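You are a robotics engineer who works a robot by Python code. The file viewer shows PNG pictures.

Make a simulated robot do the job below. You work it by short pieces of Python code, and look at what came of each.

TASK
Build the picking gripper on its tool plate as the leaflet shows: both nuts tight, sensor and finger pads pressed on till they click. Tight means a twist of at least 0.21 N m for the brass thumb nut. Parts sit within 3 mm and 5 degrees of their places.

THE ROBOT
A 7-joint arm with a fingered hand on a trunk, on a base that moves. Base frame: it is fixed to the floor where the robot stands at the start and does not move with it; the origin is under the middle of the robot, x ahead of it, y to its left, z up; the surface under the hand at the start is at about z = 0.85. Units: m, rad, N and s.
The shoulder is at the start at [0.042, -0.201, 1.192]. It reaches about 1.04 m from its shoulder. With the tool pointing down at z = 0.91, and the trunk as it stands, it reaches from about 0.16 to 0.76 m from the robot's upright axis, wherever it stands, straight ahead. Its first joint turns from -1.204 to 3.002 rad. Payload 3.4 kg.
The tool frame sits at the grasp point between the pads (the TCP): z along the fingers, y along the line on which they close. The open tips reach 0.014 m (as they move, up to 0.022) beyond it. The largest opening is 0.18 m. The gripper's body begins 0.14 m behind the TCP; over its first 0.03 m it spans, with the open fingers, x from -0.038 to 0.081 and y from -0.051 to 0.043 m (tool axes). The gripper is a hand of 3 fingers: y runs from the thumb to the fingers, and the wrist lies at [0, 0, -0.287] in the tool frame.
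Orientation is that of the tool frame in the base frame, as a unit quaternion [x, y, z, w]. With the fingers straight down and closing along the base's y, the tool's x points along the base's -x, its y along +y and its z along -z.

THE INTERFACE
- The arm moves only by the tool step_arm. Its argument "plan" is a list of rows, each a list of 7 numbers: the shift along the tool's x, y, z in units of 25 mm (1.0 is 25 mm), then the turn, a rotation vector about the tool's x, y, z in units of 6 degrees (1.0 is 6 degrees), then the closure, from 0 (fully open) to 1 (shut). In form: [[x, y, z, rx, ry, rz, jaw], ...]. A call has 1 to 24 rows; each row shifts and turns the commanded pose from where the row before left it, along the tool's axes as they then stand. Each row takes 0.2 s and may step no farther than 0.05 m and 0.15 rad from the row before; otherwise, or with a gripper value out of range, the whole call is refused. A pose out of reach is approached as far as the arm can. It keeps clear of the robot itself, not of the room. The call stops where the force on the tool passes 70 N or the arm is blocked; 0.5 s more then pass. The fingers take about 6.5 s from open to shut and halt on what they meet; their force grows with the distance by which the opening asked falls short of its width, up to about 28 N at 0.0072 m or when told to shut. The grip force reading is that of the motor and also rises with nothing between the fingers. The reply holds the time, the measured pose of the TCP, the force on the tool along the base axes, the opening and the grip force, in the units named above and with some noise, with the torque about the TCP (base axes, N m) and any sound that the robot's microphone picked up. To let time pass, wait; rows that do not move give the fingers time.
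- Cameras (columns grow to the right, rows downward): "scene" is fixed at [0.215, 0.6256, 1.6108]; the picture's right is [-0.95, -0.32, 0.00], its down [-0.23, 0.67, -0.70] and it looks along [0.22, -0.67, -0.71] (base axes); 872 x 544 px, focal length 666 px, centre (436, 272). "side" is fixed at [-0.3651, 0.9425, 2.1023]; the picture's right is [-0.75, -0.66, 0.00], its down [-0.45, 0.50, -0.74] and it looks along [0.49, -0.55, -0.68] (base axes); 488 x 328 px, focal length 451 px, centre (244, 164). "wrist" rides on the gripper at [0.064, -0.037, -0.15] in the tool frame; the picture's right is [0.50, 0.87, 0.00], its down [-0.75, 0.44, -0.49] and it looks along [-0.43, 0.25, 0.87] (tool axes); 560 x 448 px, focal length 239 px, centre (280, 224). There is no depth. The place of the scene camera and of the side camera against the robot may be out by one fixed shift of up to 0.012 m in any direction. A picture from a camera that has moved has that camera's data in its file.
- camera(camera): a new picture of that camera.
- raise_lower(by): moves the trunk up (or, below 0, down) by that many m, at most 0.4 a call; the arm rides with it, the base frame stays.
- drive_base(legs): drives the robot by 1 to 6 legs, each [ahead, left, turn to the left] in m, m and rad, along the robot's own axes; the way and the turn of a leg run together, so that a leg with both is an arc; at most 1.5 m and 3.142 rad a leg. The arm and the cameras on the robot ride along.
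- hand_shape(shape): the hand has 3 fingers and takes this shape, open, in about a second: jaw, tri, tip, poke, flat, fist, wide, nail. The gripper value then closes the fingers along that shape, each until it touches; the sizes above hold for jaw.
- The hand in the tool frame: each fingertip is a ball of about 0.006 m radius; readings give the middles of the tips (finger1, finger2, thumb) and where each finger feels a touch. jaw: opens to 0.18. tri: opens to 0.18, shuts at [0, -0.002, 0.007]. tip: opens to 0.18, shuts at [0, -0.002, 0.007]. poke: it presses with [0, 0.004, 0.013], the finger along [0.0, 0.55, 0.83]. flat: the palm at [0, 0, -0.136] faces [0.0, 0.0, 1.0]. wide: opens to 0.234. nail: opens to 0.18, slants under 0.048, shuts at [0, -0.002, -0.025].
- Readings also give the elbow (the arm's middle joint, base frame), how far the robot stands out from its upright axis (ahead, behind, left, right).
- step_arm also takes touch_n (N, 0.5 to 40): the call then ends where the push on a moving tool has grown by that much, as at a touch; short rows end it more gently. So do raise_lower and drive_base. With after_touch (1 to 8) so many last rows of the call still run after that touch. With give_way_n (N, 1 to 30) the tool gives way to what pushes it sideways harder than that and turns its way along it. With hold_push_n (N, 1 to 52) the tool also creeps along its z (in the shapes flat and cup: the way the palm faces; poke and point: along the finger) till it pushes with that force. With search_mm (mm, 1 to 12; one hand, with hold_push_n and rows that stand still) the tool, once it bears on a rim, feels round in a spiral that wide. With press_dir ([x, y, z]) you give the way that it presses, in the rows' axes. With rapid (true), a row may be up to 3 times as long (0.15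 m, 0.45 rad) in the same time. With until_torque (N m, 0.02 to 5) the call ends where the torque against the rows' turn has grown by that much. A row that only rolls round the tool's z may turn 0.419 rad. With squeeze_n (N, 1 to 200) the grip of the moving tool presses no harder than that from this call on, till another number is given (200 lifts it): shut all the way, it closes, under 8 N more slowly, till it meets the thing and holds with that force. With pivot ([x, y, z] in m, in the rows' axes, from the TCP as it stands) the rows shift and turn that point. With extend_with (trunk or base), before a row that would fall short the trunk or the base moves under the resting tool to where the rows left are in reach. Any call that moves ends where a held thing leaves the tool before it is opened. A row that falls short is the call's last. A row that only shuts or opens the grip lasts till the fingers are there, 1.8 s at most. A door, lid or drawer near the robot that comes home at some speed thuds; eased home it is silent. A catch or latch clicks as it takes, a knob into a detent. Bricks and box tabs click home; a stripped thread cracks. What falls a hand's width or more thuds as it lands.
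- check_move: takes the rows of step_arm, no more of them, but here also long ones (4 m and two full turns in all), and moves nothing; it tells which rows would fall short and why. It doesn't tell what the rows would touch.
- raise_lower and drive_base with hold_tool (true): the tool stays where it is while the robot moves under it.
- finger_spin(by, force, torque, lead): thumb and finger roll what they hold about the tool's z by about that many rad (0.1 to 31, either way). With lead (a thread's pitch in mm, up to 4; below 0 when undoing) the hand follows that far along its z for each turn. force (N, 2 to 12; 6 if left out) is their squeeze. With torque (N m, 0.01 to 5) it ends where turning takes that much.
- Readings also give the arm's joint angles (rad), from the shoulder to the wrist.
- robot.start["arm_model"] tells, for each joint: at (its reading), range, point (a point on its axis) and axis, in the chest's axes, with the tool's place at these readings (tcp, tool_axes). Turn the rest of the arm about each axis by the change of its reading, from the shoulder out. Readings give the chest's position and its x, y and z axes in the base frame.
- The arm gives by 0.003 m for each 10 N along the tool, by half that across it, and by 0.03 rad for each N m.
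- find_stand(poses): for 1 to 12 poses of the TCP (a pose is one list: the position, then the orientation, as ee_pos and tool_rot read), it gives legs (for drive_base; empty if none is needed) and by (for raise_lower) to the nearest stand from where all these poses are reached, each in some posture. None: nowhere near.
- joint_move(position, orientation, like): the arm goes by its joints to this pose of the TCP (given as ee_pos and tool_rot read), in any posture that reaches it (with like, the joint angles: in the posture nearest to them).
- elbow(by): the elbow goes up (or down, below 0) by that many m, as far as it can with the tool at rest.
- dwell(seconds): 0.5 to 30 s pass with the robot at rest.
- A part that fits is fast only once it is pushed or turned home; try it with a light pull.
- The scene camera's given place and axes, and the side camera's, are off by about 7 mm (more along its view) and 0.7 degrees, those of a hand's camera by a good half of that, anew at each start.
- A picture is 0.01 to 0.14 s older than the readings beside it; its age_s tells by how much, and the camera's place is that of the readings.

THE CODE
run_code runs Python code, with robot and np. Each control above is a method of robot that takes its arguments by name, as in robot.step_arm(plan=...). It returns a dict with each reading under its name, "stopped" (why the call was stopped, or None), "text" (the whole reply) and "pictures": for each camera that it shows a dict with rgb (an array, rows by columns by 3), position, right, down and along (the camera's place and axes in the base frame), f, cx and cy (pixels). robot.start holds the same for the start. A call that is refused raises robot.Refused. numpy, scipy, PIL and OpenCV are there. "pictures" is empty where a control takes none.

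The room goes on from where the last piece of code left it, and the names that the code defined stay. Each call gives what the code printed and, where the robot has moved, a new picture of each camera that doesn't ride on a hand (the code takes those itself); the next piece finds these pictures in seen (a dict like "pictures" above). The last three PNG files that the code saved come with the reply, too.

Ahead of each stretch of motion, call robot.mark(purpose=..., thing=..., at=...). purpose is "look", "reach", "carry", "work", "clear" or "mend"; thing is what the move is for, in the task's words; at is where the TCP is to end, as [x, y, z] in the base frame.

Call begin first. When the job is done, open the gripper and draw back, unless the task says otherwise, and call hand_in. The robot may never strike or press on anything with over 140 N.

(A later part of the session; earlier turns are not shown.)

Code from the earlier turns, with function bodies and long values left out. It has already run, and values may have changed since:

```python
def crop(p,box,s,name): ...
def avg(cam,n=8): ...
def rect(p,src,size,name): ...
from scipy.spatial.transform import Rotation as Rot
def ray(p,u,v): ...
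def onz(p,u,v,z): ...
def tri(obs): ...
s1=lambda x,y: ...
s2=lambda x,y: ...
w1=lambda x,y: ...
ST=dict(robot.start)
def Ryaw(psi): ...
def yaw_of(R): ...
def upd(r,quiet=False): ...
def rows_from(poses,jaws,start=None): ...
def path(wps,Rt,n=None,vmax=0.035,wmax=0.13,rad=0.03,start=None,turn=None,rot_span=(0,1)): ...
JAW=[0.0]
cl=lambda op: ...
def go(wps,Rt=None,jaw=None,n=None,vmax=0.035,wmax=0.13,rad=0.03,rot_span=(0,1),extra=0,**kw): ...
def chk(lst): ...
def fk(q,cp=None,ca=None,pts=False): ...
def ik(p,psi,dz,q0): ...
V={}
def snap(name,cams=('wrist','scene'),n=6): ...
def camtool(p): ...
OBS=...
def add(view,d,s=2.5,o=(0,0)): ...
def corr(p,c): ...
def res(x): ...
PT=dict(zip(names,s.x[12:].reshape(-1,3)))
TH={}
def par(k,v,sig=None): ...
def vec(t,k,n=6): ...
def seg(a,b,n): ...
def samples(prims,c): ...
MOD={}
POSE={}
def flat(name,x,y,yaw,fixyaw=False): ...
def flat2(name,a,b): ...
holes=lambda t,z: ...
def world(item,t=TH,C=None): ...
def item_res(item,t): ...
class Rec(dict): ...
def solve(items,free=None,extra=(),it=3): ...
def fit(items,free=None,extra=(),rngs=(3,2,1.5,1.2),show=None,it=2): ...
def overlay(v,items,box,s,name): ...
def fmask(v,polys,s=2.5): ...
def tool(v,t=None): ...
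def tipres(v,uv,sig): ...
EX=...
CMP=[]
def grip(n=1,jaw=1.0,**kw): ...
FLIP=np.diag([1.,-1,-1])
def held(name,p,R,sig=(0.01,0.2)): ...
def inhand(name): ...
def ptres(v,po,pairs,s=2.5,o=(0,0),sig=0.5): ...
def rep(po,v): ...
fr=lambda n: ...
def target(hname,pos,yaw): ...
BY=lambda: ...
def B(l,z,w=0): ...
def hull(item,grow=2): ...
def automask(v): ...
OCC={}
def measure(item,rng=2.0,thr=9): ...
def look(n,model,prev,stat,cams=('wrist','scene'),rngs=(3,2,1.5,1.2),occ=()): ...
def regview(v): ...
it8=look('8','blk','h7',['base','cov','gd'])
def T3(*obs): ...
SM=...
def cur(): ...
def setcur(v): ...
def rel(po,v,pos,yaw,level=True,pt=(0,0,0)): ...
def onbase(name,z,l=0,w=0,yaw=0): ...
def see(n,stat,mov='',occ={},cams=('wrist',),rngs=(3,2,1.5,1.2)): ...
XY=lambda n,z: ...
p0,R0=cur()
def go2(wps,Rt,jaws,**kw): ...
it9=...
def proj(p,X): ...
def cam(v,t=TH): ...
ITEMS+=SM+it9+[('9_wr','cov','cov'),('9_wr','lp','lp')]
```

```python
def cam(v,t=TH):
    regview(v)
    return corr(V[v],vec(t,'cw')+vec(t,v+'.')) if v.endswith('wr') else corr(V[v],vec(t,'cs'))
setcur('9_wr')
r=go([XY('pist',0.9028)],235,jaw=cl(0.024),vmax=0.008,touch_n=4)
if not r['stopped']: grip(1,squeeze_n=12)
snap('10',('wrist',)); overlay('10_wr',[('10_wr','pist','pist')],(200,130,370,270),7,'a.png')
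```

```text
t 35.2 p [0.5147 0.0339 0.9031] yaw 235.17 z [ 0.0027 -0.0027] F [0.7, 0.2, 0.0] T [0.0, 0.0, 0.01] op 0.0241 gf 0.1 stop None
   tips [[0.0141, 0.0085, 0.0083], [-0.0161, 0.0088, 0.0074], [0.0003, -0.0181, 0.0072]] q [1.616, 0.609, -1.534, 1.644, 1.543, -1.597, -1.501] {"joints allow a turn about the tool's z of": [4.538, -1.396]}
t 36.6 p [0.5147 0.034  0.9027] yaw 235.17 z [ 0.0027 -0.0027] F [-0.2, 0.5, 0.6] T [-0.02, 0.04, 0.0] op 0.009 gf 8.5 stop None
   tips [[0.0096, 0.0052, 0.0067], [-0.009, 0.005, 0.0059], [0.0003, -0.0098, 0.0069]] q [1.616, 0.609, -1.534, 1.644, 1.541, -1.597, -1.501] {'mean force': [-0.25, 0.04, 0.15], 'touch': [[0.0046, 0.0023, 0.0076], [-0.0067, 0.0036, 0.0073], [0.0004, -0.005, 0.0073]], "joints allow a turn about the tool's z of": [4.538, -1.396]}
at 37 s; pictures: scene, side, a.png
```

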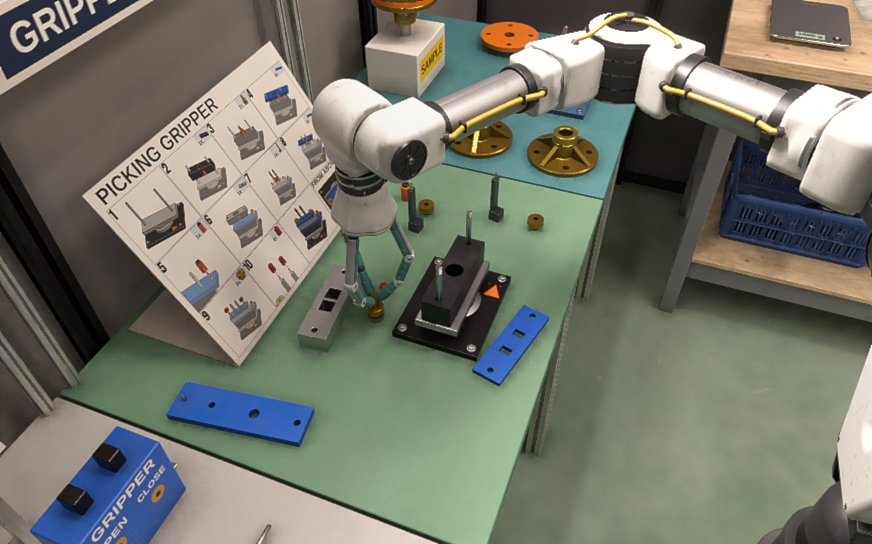

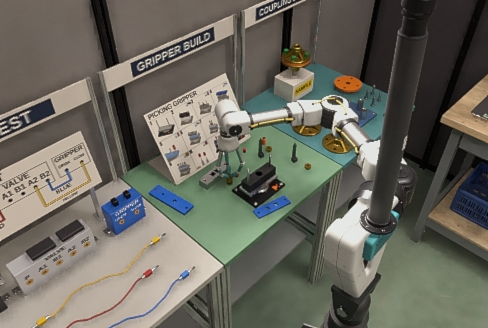

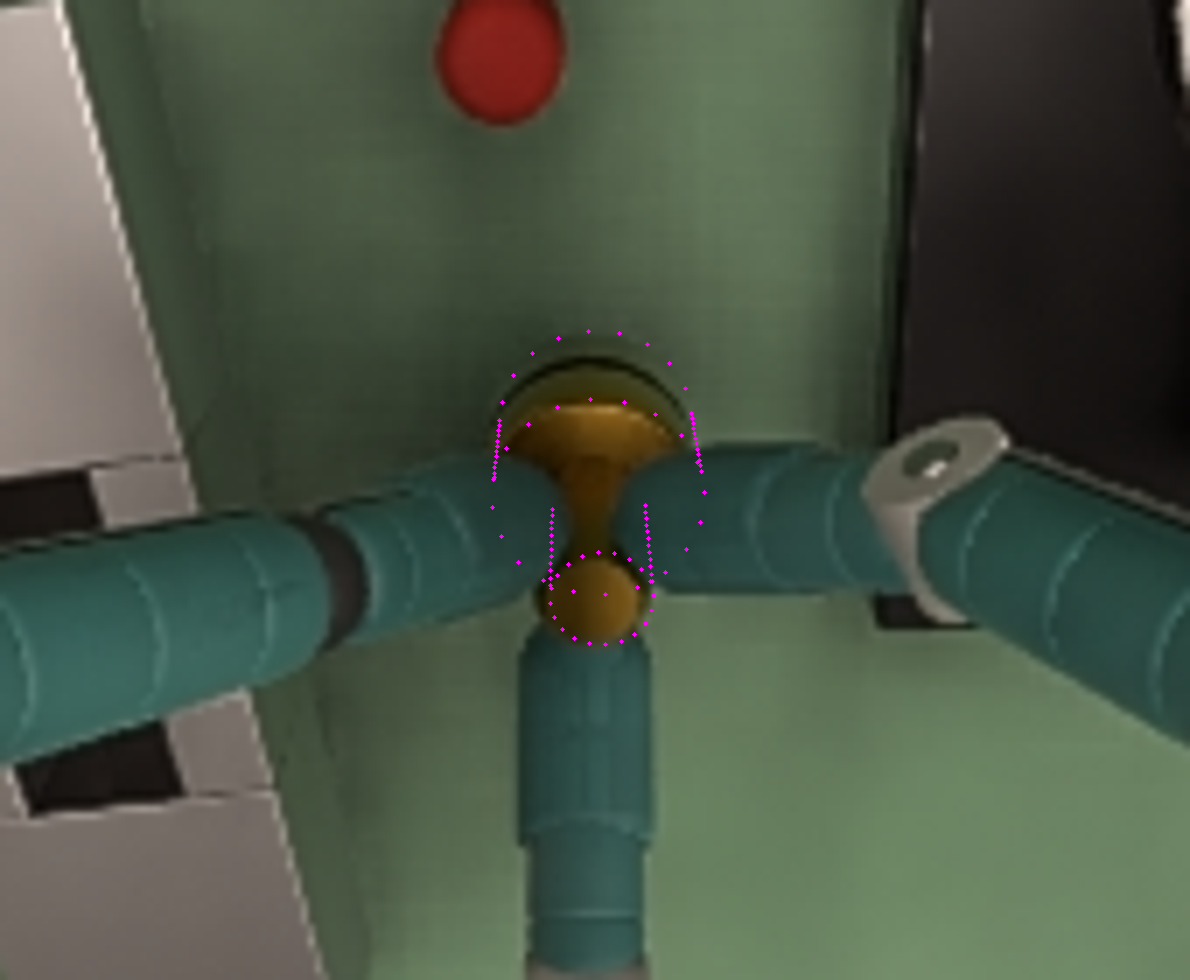

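```python
bore=POSE['Blk'](TH,None)[0]; print(bore)
robot.mark(purpose='carry',thing='brass piston',at=[float(bore[0]),float(bore[1]),0.945])
go([XY('pist',1.025),(bore[0],bore[1],1.025),(bore[0],bore[1],0.990)],207,rad=0.04,vmax=0.028,rot_span=(0.3,0.9))
held('hp',[0,0,0.0515],FLIP,sig=(0.003,0.05))
MOD['pistH']=lambda t:[('cyl',0,0,0.008,t['ps_h'],t['ps_r'],'tv'),('cyl',0,0,t['ps_h'],t['ps_H'],t['ps_r2'],'tv')]
it11=look('11','pistH','hp',['gd','cov','base',('blk','Blk'),('pad','pad1')],occ=[('blk','Blk')],cams=('wrist','scene','side'))
overlay('11_wr',it11,(200,130,370,270),7,'a.png');overlay('11_sc',it11,(420,200,500,300),10,'b.png');crop(V['11_wr'],(0,0,560,448),2.5,'c.png')
```

```text
[ 0.4093 -0.0189  0.8922]
t 39.7 p [ 0.4107 -0.0169  0.9913] yaw 206.50 z [-0.0088 -0.0033] F [-0.3, 0.4, -1.1] T [0.0, -0.01, 0.0] op 0.0098 gf 12.2 stop None
   tips [[0.0096, 0.0052, 0.0067], [-0.0094, 0.006, 0.0068], [0.0, -0.0094, 0.006]] q [1.77, 0.869, -1.482, 2.021, 1.728, -1.71, -0.869] {'touch': [[0.0055, 0.0033, 0.0074], [-0.0066, 0.0044, 0.0062], [-0.0001, -0.0057, 0.0056]], "joints allow a turn about the tool's z of": [3.84, -2.094]}
med px 0.196 n 282 11_wr.0=0.0006(0.2) 11_wr.1=-0.0007(0.2) 11_wr.2=-0.0013(0.1) 11_wr.3=0.0018(0.7) 11_wr.4=-0.0010(0.7) 11_wr.5=-0.0000(0.5) h11.0=-0.0001(0.3) h11.1=-0.0012(0.4) h11.2=0.0514(0.3) h11.3=0.0601(11.4) h11.4=-0.0080(11.9) h11.5=-0.0007(199.4)
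h11 at [ 0.4099 -0.0188  0.9401] yaw 206.47 up [-0.0112  0.0618]
at 40 s; pictures: scene, side, a.png, b.png, c.png
```

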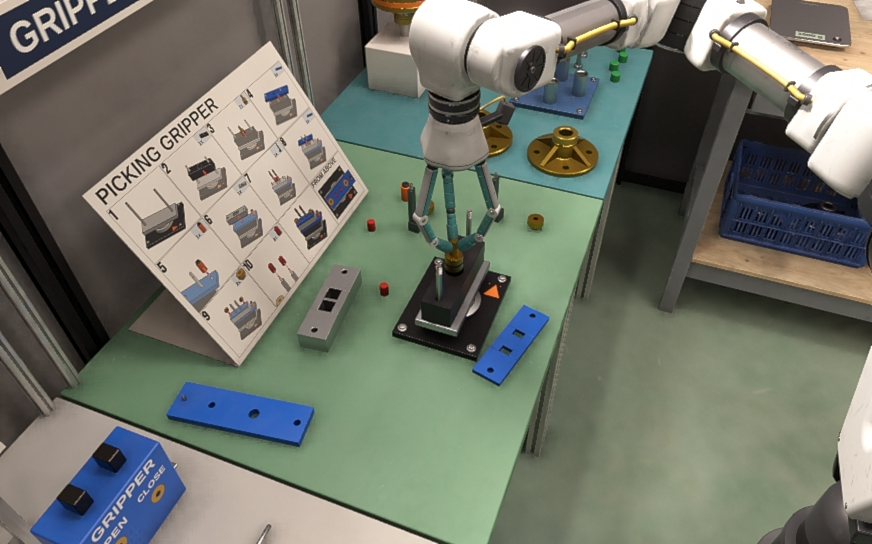

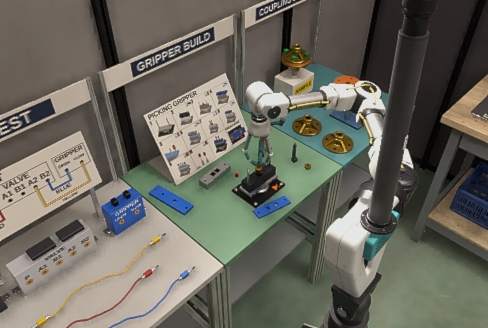

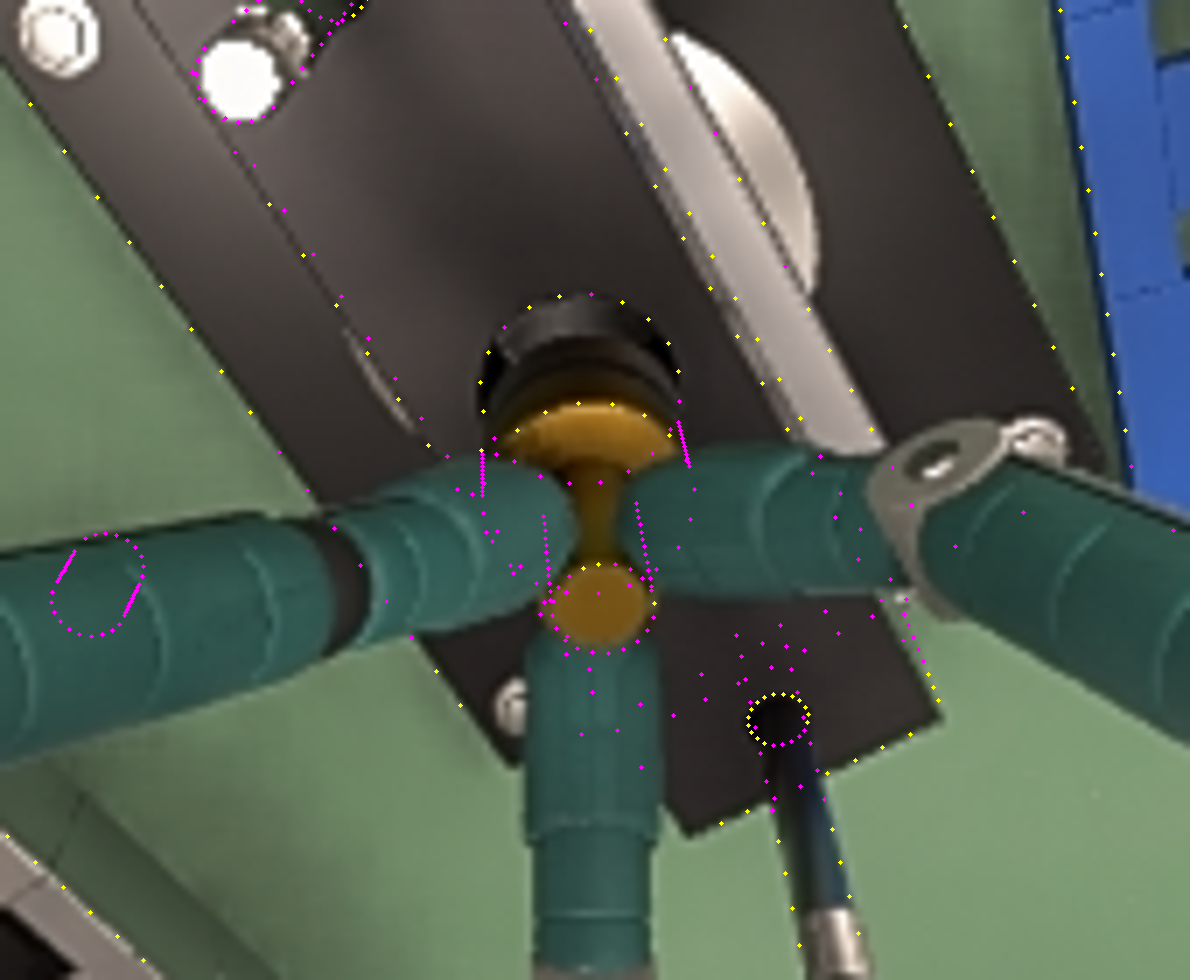

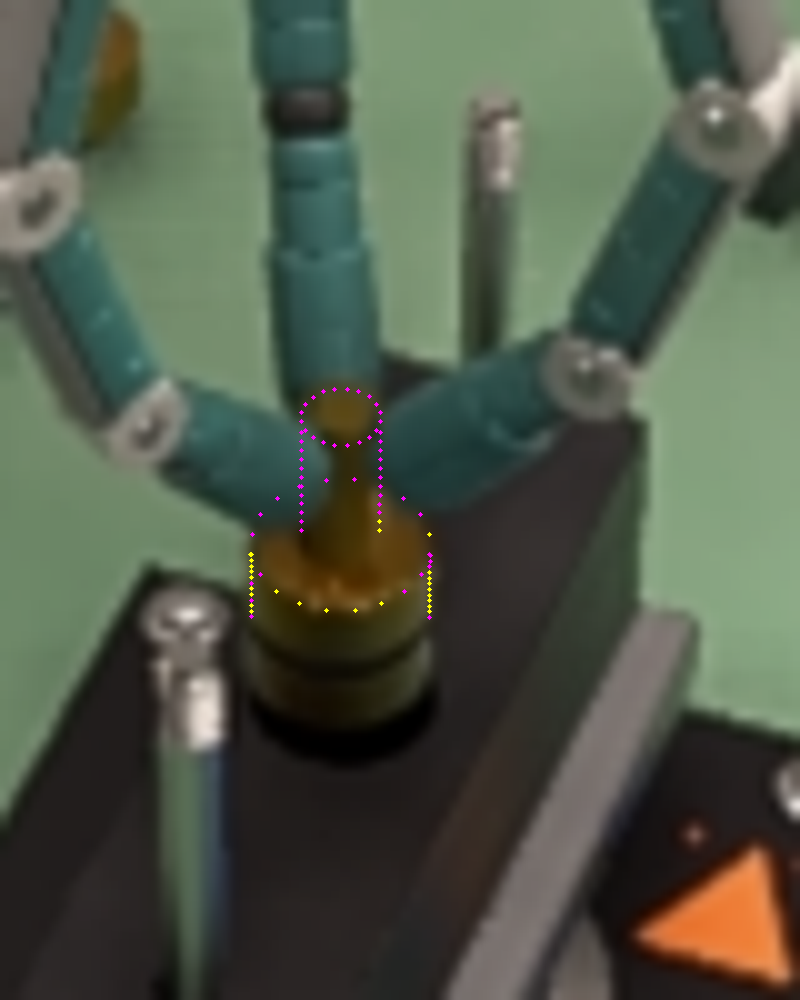

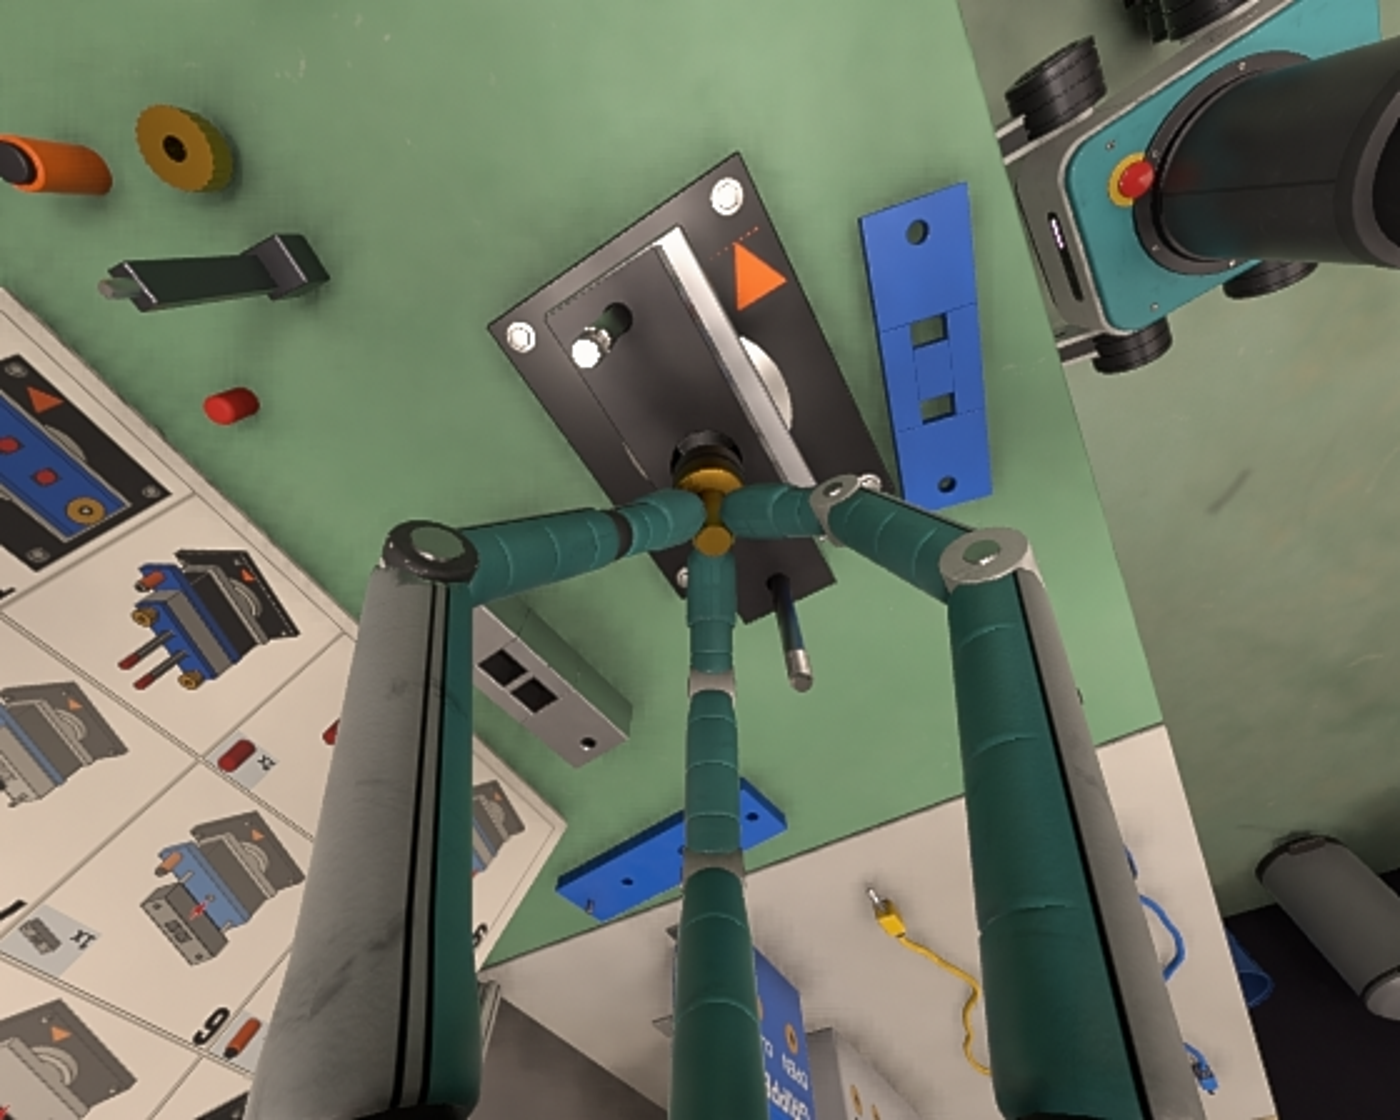

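```python
ITEMS+=[x for x in it11 if x[1]!='pistH']
setcur('11_wr'); p0,R0=cur(); print(p0)
r=go([p0+[-0.0005,-0.0003,-0.012],(bore[0],bore[1],0.962),(bore[0],bore[1],0.9425)],207,vmax=0.005,rad=0.003,touch_n=4)
snap('12'); crop(V['12_wr'],(200,130,370,270),7,'a.png');crop(V['12_sc'],(420,200,500,300),10,'b.png')
```

```text
[ 0.4098 -0.0176  0.9915]
t 43.2 p [ 0.4085 -0.0194  0.944 ] yaw 207.05 z [0.0037 0.0051] F [0.6, -0.5, -0.2] T [0.01, -0.03, -0.01] op 0.0098 gf 11.8 stop stopped in row 14: the force on the tool changed by as much as was asked; the commanded pose now lies on the row's line, as far along as the tool got
   tips [[0.008, 0.0059, 0.0079], [-0.0094, 0.006, 0.0068], [0.0, -0.0094, 0.006]] q [1.686, 0.895, -1.51, 2.059, 1.634, -1.639, -0.878] {'touch': [[0.0045, 0.0039, 0.0067], [-0.0063, 0.0045, 0.0076], [-0.0002, -0.0053, 0.0059]], "joints allow a turn about the tool's z of": [3.84, -2.094], 'stopped in row 14': "the force on the tool changed by as much as was asked; the commanded pose now lies on the row's line, as far along as the tool got"}
at 43 s; pictures: scene, side, a.png, b.png
```

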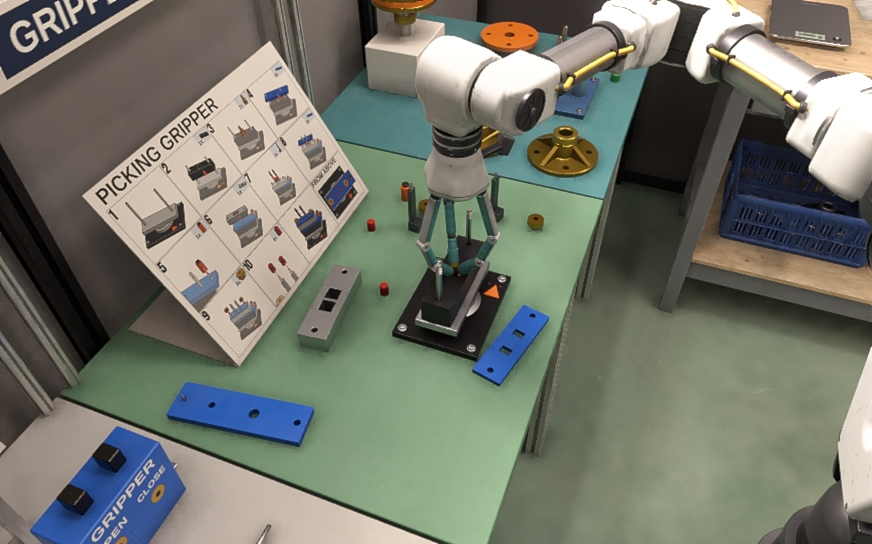

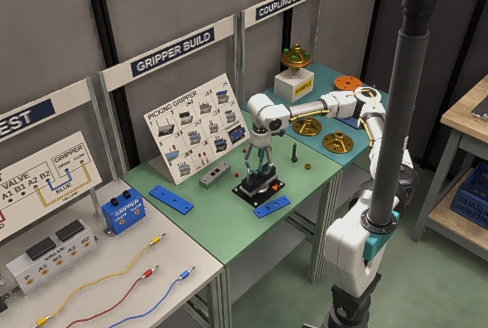

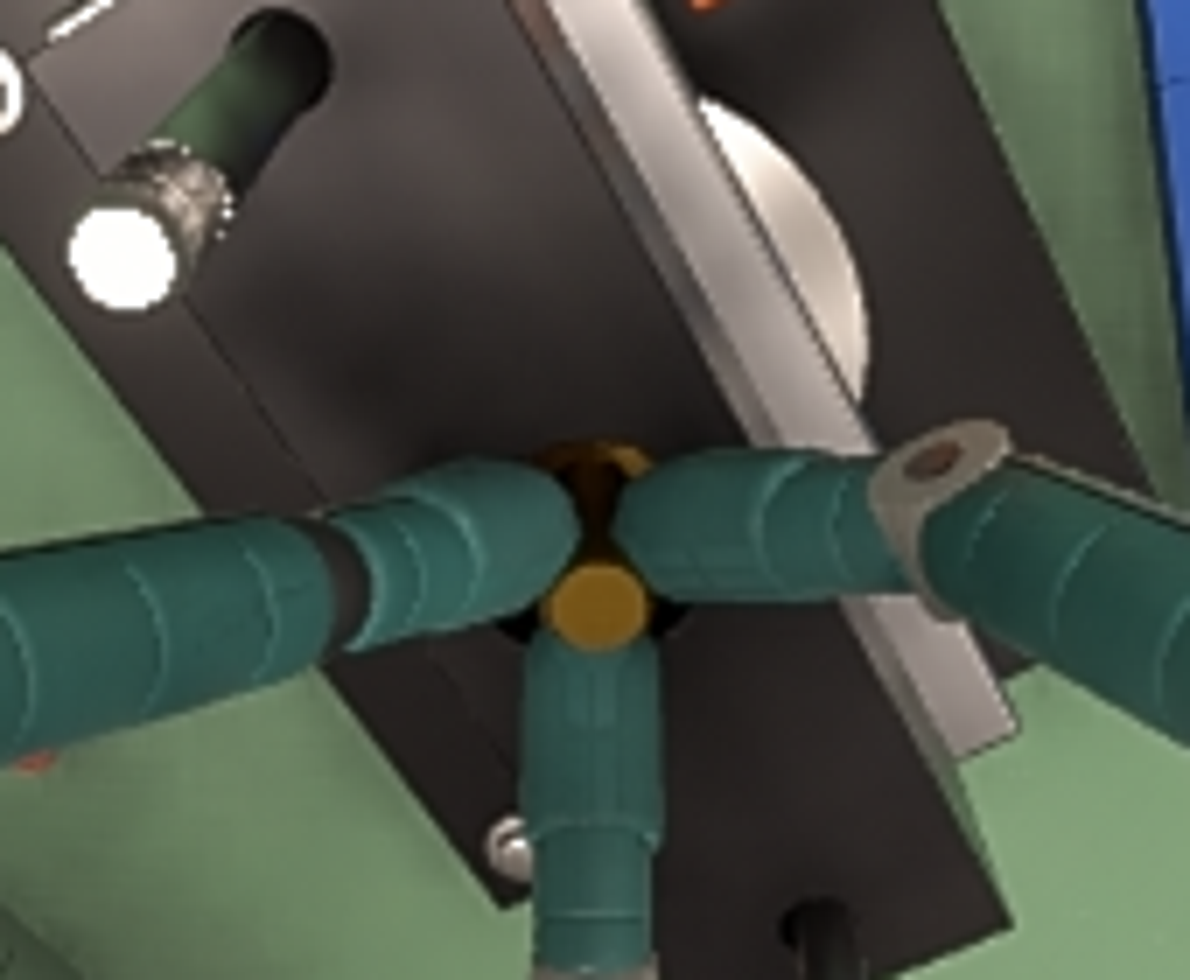

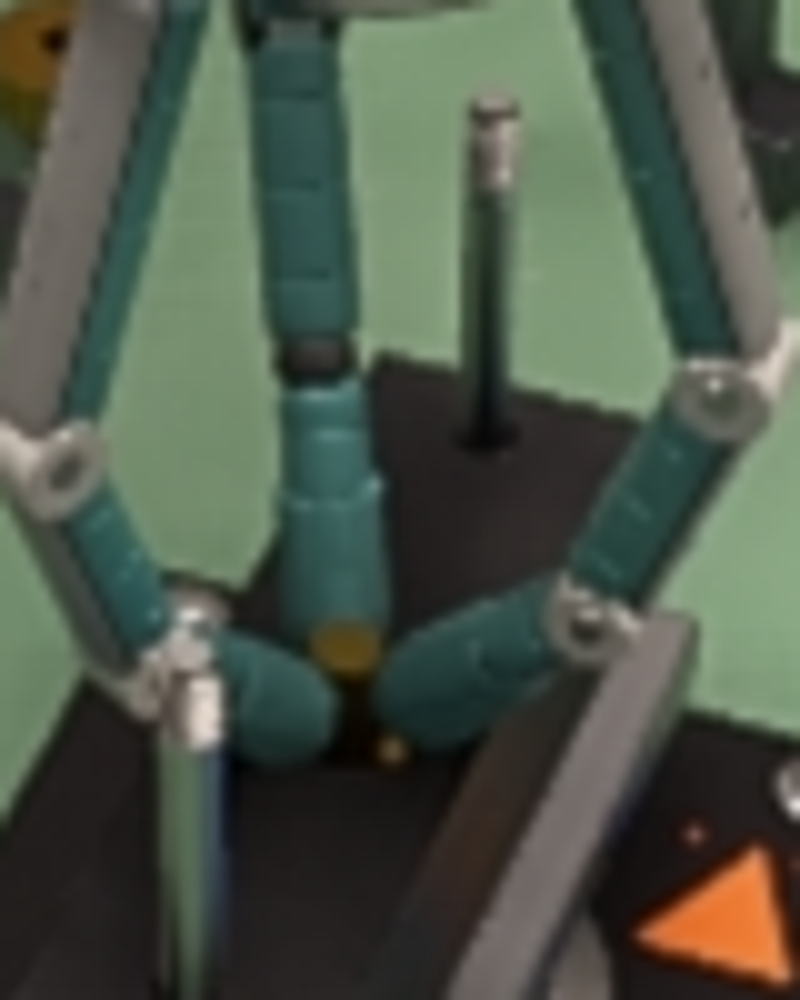

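```python
C=cam('0_sc')
print('leaflet low corners',onz(C,239,366,0.851),onz(C,369,191,0.851))
T3(('0_sc',(271,41)),('0_wr',(4,292)))
T3(('0_sc',(119,427)),('1_wr',(686/2.5,757/2.5)))
print('box foot',onz(cam('1_wr'),715/2.5,681/2.5,0.851),onz(cam('1_wr'),815/2.5,724/2.5,0.851))
psi=np.degrees(TH['lp.a'])+180
g=XY('lp',0.8655)+Ryaw(psi).apply([-0.0205,0.0115,0]); print(g,psi)
chk([((0.409,-0.019,1.03),207),((g[0],g[1],1.0),psi),(g,psi),((g[0],g[1],1.03),psi),((0.42,-0.04,1.03),87),((0.42,-0.04,0.94),87)])
```

```text
leaflet low corners [0.6644 0.1785 0.851 ] [ 0.6412 -0.2435  0.851 ]
[ 0.7873 -0.2451  1.1163] [array([0. , 0.1]), array([-0.1,  0.1])]
[0.6899 0.3529 0.9307] [array([8.1, 7.9]), array([-2.9,  4.6])]
box foot [0.6331 0.3633 0.851 ] [0.6309 0.4932 0.851 ]
[0.6188 0.2604 0.8655] 185.21040843401155
would fall short: row 2, 3, 4 (row 2: the arm is stretched; short by 0.016 m and 0.017 rad; another posture of the arm reaches the last pose; with extend_with the robot looks for a place from which the rows are in reach)
fingertips at the last pose, as now bent (base frame): [[0.425, -0.031, 0.933], [0.425, -0.048, 0.933], [0.411, -0.038, 0.934]]
at 43 s; pictures: scene, side
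```

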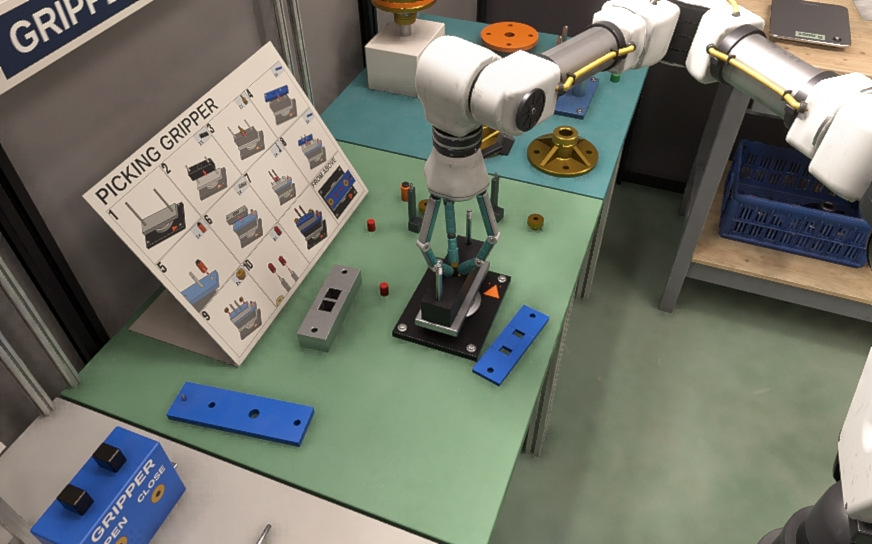

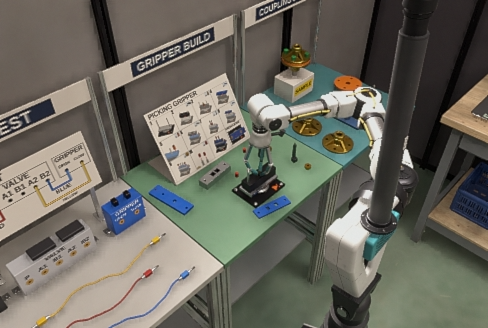

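```python
p0,R0=cur()
robot.mark(purpose='clear',thing='brass piston',at=[0.46,-0.005,1.04])
grip(1,cl(0.02))
if ST['opening']>0.015:
    go2([(p0[0],p0[1],1.04),(0.46,-0.005,1.04)],207,lambda i,p:cl(0.02) if i<1 else cl(0.05),rad=0.025,vmax=0.03)
    robot.mark(purpose='reach',thing='long blue plate',at=g.tolist())
    upd(robot.drive_base(legs=[[0.02,0.06,0]]))
    chk([((g[0],g[1],1.0),psi),(g,psi),((g[0],g[1],1.03),psi),((0.42,-0.04,1.03),87),((0.42,-0.04,0.94),87),((0.42,-0.04,1.03),87),((0.569,-0.243,1.0),87),((0.569,-0.243,0.88),87),((0.318,0.021,1.0),74),((0.318,0.021,0.86),74),((0.318,0.021,1.08),74),((0.333,-0.24,1.05),74),((0.333,-0.24,0.87),74)])
```

```text
t 44.8 p [ 0.4084 -0.0182  0.9465] yaw 206.97 z [0.0048 0.0044] F [0.1, 0.0, 2.9] T [-0.03, -0.01, 0.02] op 0.0211 gf 7.8 stop None
   tips [[0.0105, 0.0067, 0.0056], [-0.0136, 0.0065, 0.007], [-0.0003, -0.0158, 0.0073]] q [1.688, 0.895, -1.508, 2.061, 1.635, -1.641, -0.876] {'mean force': [0.86, -0.72, 1.74], 'touch': [[0.013, 0.0044, 0.0139], [-0.0102, 0.01, 0.0142], [0.0004, -0.0172, 0.0143]], "joints allow a turn about the tool's z of": [3.84, -2.094]}
t 46.9 p [ 0.4591 -0.0049  1.0387] yaw 207.05 z [ 0.0007 -0.0005] F [0.3, -0.4, 0.6] T [0.01, 0.0, 0.0] op 0.0491 gf 0.1 stop None
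   tips [[0.0273, 0.0157, 0.0079], [-0.028, 0.0161, 0.0081], [0.0006, -0.0324, 0.0077]] q [1.812, 0.75, -1.438, 1.812, 1.749, -1.784, -0.956] {"joints allow a turn about the tool's z of": [4.014, -1.92]}
t 48.6 p [0.4796 0.056  1.0379] yaw 207.06 z [ 0.0013 -0.0019] F [0.2, 0.6, 0.1] T [0.02, -0.02, 0.02] op 0.0491 gf 0.1 stop None
   tips [[0.0273, 0.0157, 0.0079], [-0.028, 0.0161, 0.0081], [0.0006, -0.0324, 0.0077]] q [1.812, 0.749, -1.438, 1.813, 1.747, -1.784, -0.955] {}
every row is in reach
fingertips at the last pose, as now bent (base frame): [[0.356, -0.219, 0.862], [0.341, -0.272, 0.862], [0.303, -0.232, 0.862]]
at 49 s; pictures: scene, side
```

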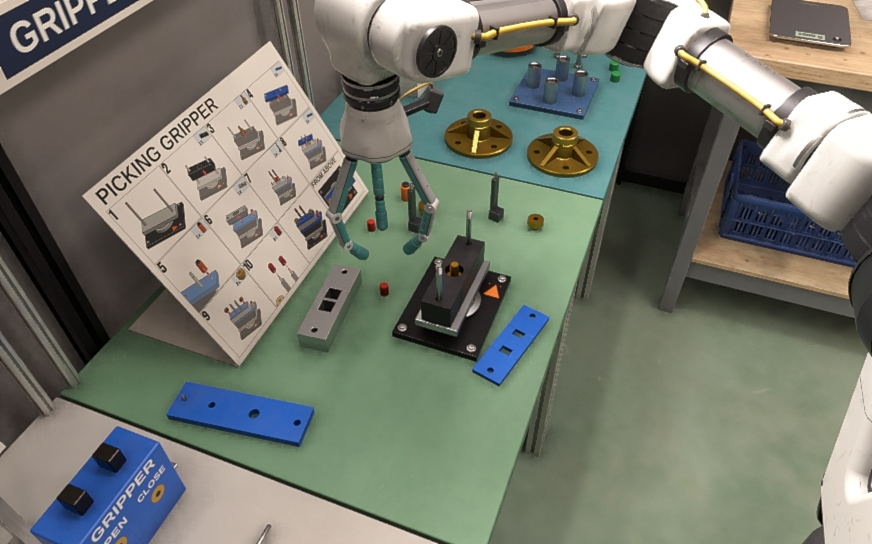

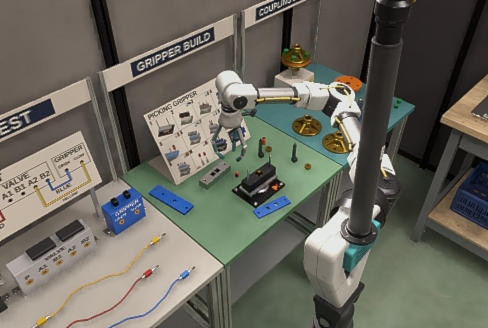

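```python
it13=see('13',[('pad','pad1'),'gd','base','cov','lp',('blk','Blk')],'',{'base':[('blk','Blk')]},cams=('wrist','scene'))
go([(g[0]-0.01,g[1]-0.01,0.97),(g[0],g[1],0.895)],psi,jaw=cl(0.095),rad=0.06,vmax=0.032)
it14=see('14',['lp','gd'],'')
overlay('13_wr',it13,(0,0,560,448),2.5,'b.png');overlay('14_wr',it14,(0,0,560,448),2.5,'a.png')
```

```text
med px 0.178 n 384 13_wr.0=0.0011(0.2) 13_wr.1=0.0003(0.2) 13_wr.2=-0.0013(0.1) 13_wr.3=0.0012(0.5) 13_wr.4=-0.0019(0.5) 13_wr.5=-0.0016(0.4)
tool [0.4795 0.0563 1.039 ] 207.0811467130433
t 51.9 p [0.6194 0.2601 0.895 ] yaw 185.35 z [-0.0004  0.0009] F [-0.2, 0.3, -0.5] T [-0.02, 0.02, 0.01] op 0.0951 gf 0.0 stop None
   tips [[0.0464, 0.0271, 0.0083], [-0.0469, 0.0268, 0.0083], [-0.0005, -0.0533, 0.0084]] q [1.63, 0.065, -1.569, 0.965, 1.557, -1.562, -0.768] {"joints allow a turn about the tool's z of": [3.665, -2.094]}
med px 0.196 n 122 14_wr.0=-0.0005(0.3) 14_wr.1=0.0002(0.2) 14_wr.2=-0.0004(0.1) 14_wr.3=0.0002(1.0) 14_wr.4=-0.0013(1.1) 14_wr.5=0.0002(0.7)
tool [0.6194 0.2596 0.8954] 185.38364788692925
at 52 s; pictures: scene, side, b.png, a.png
```

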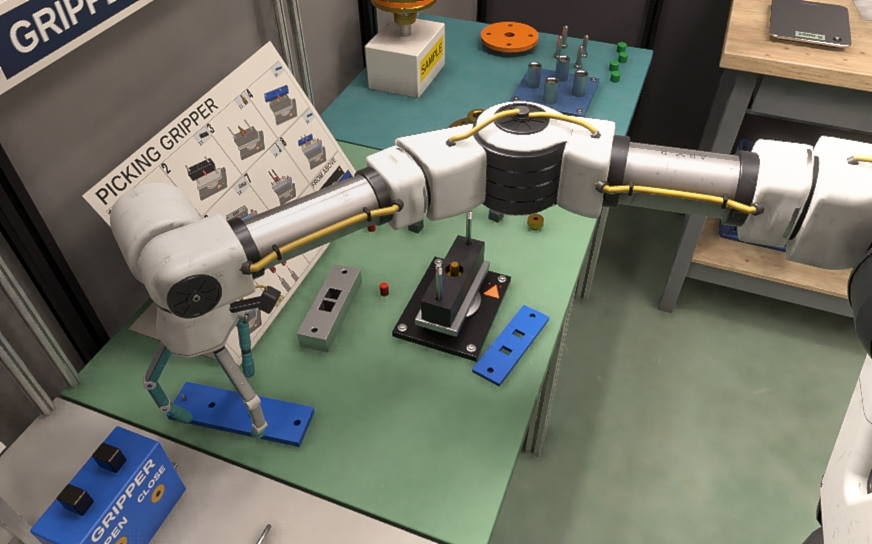

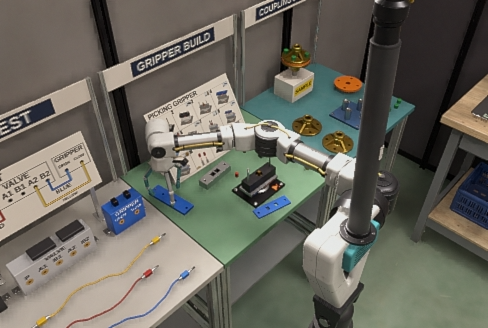

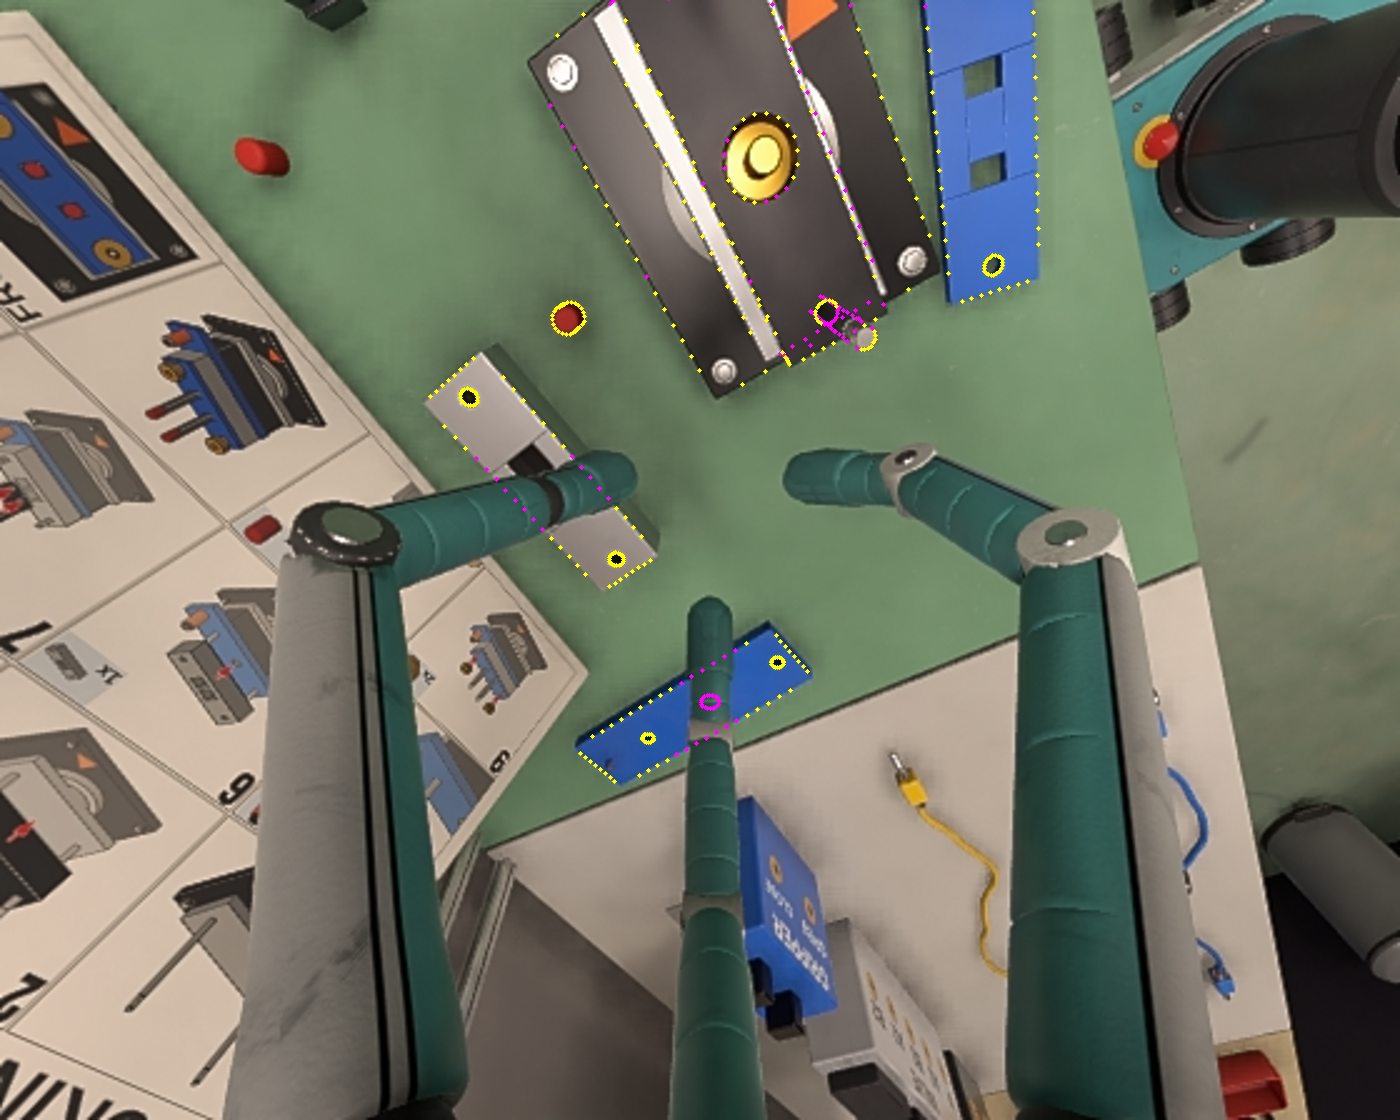

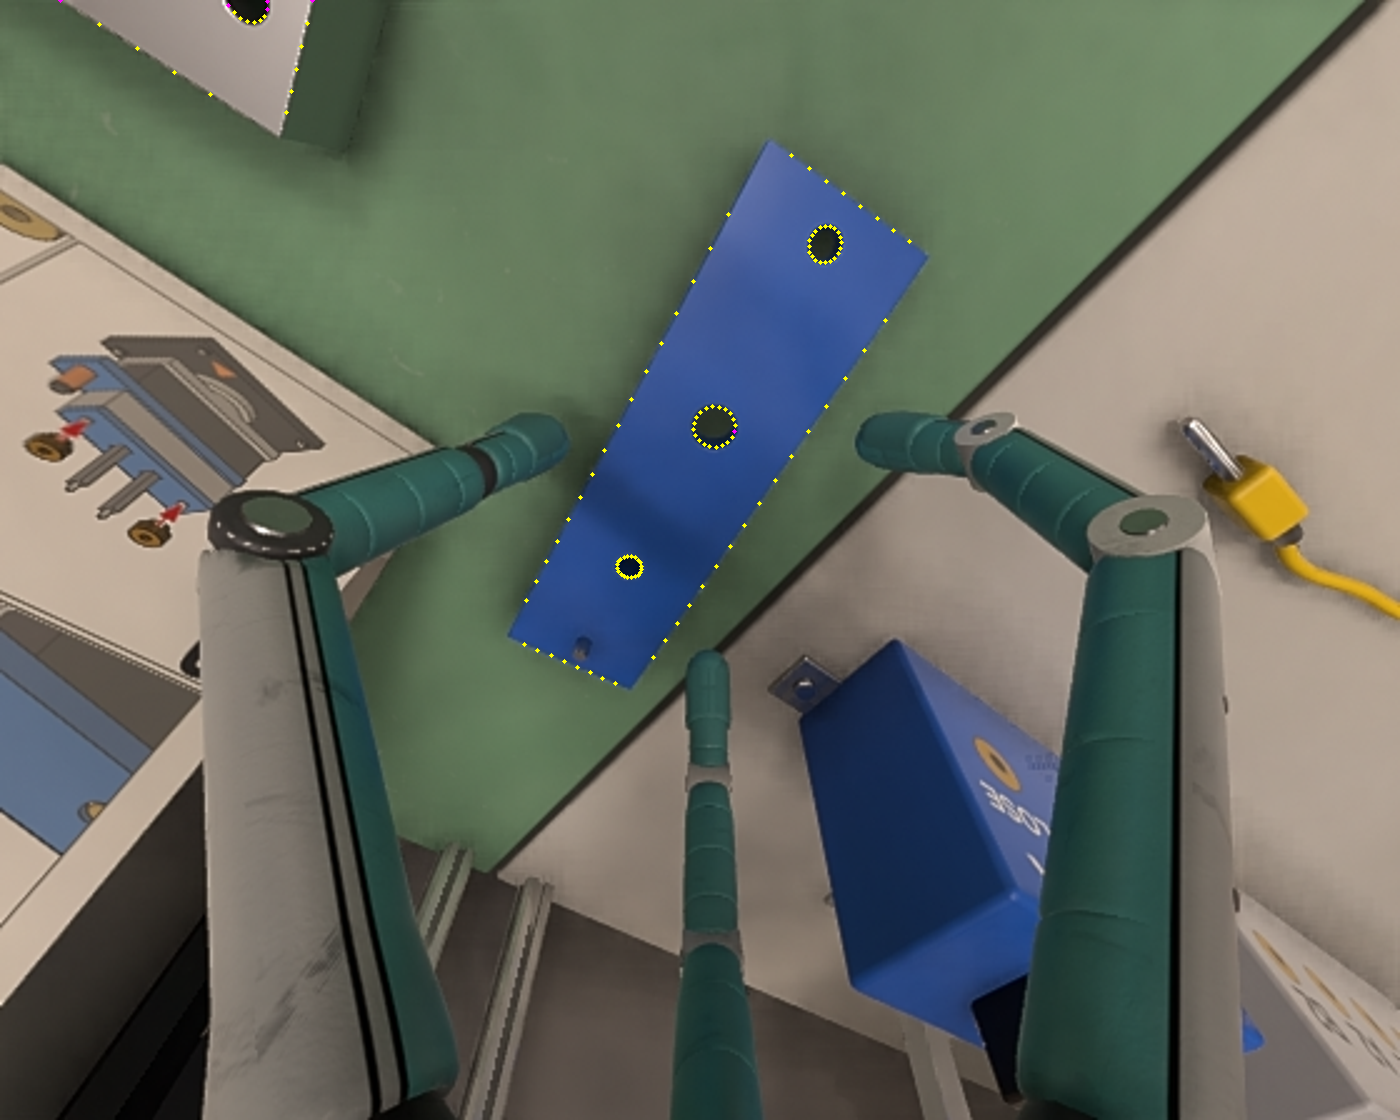

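```python
ITEMS+=it13+it14
r=go([(g[0],g[1],0.8655)],psi,jaw=cl(0.086),vmax=0.006,touch_n=3)
if ST['ee_pos'][2]<0.87:
    grip(2,cl(0.068),squeeze_n=12)
snap('15',('wrist',)); overlay('15_wr',[('15_wr','lp','lp')],(140,20,420,320),4,'a.png')
```

```text
t 54.4 p [0.6192 0.2611 0.8643] yaw 184.84 z [-0.0018  0.0029] F [-0.6, -0.3, -1.2] T [0.0, 0.03, 0.02] op 0.0857 gf 0.0 stop None
   tips [[0.0432, 0.0246, 0.0072], [-0.0423, 0.0247, 0.0066], [0.0001, -0.0498, 0.0066]] q [1.587, 0.059, -1.578, 0.953, 1.529, -1.529, -0.763] {"joints allow a turn about the tool's z of": [3.84, -2.094]}
t 56.1 p [0.6191 0.2613 0.8643] yaw 184.92 z [-0.0017  0.0042] F [-0.1, 0.4, 0.7] T [0.05, -0.02, -0.02] op 0.0709 gf 10.6 stop None
   tips [[0.0356, 0.0201, 0.0063], [-0.0338, 0.02, 0.007], [-0.0003, -0.0429, 0.0065]] q [1.587, 0.059, -1.578, 0.953, 1.529, -1.527, -0.763] {'mean force': [-0.08, -0.09, 0.23], 'touch': [[0.0342, 0.0152, 0.0067], [-0.0343, 0.0152, 0.0067], [0.0002, -0.0385, 0.0071]], "joints allow a turn about the tool's z of": [3.84, -2.094]}
at 56 s; pictures: scene, side, a.png
```

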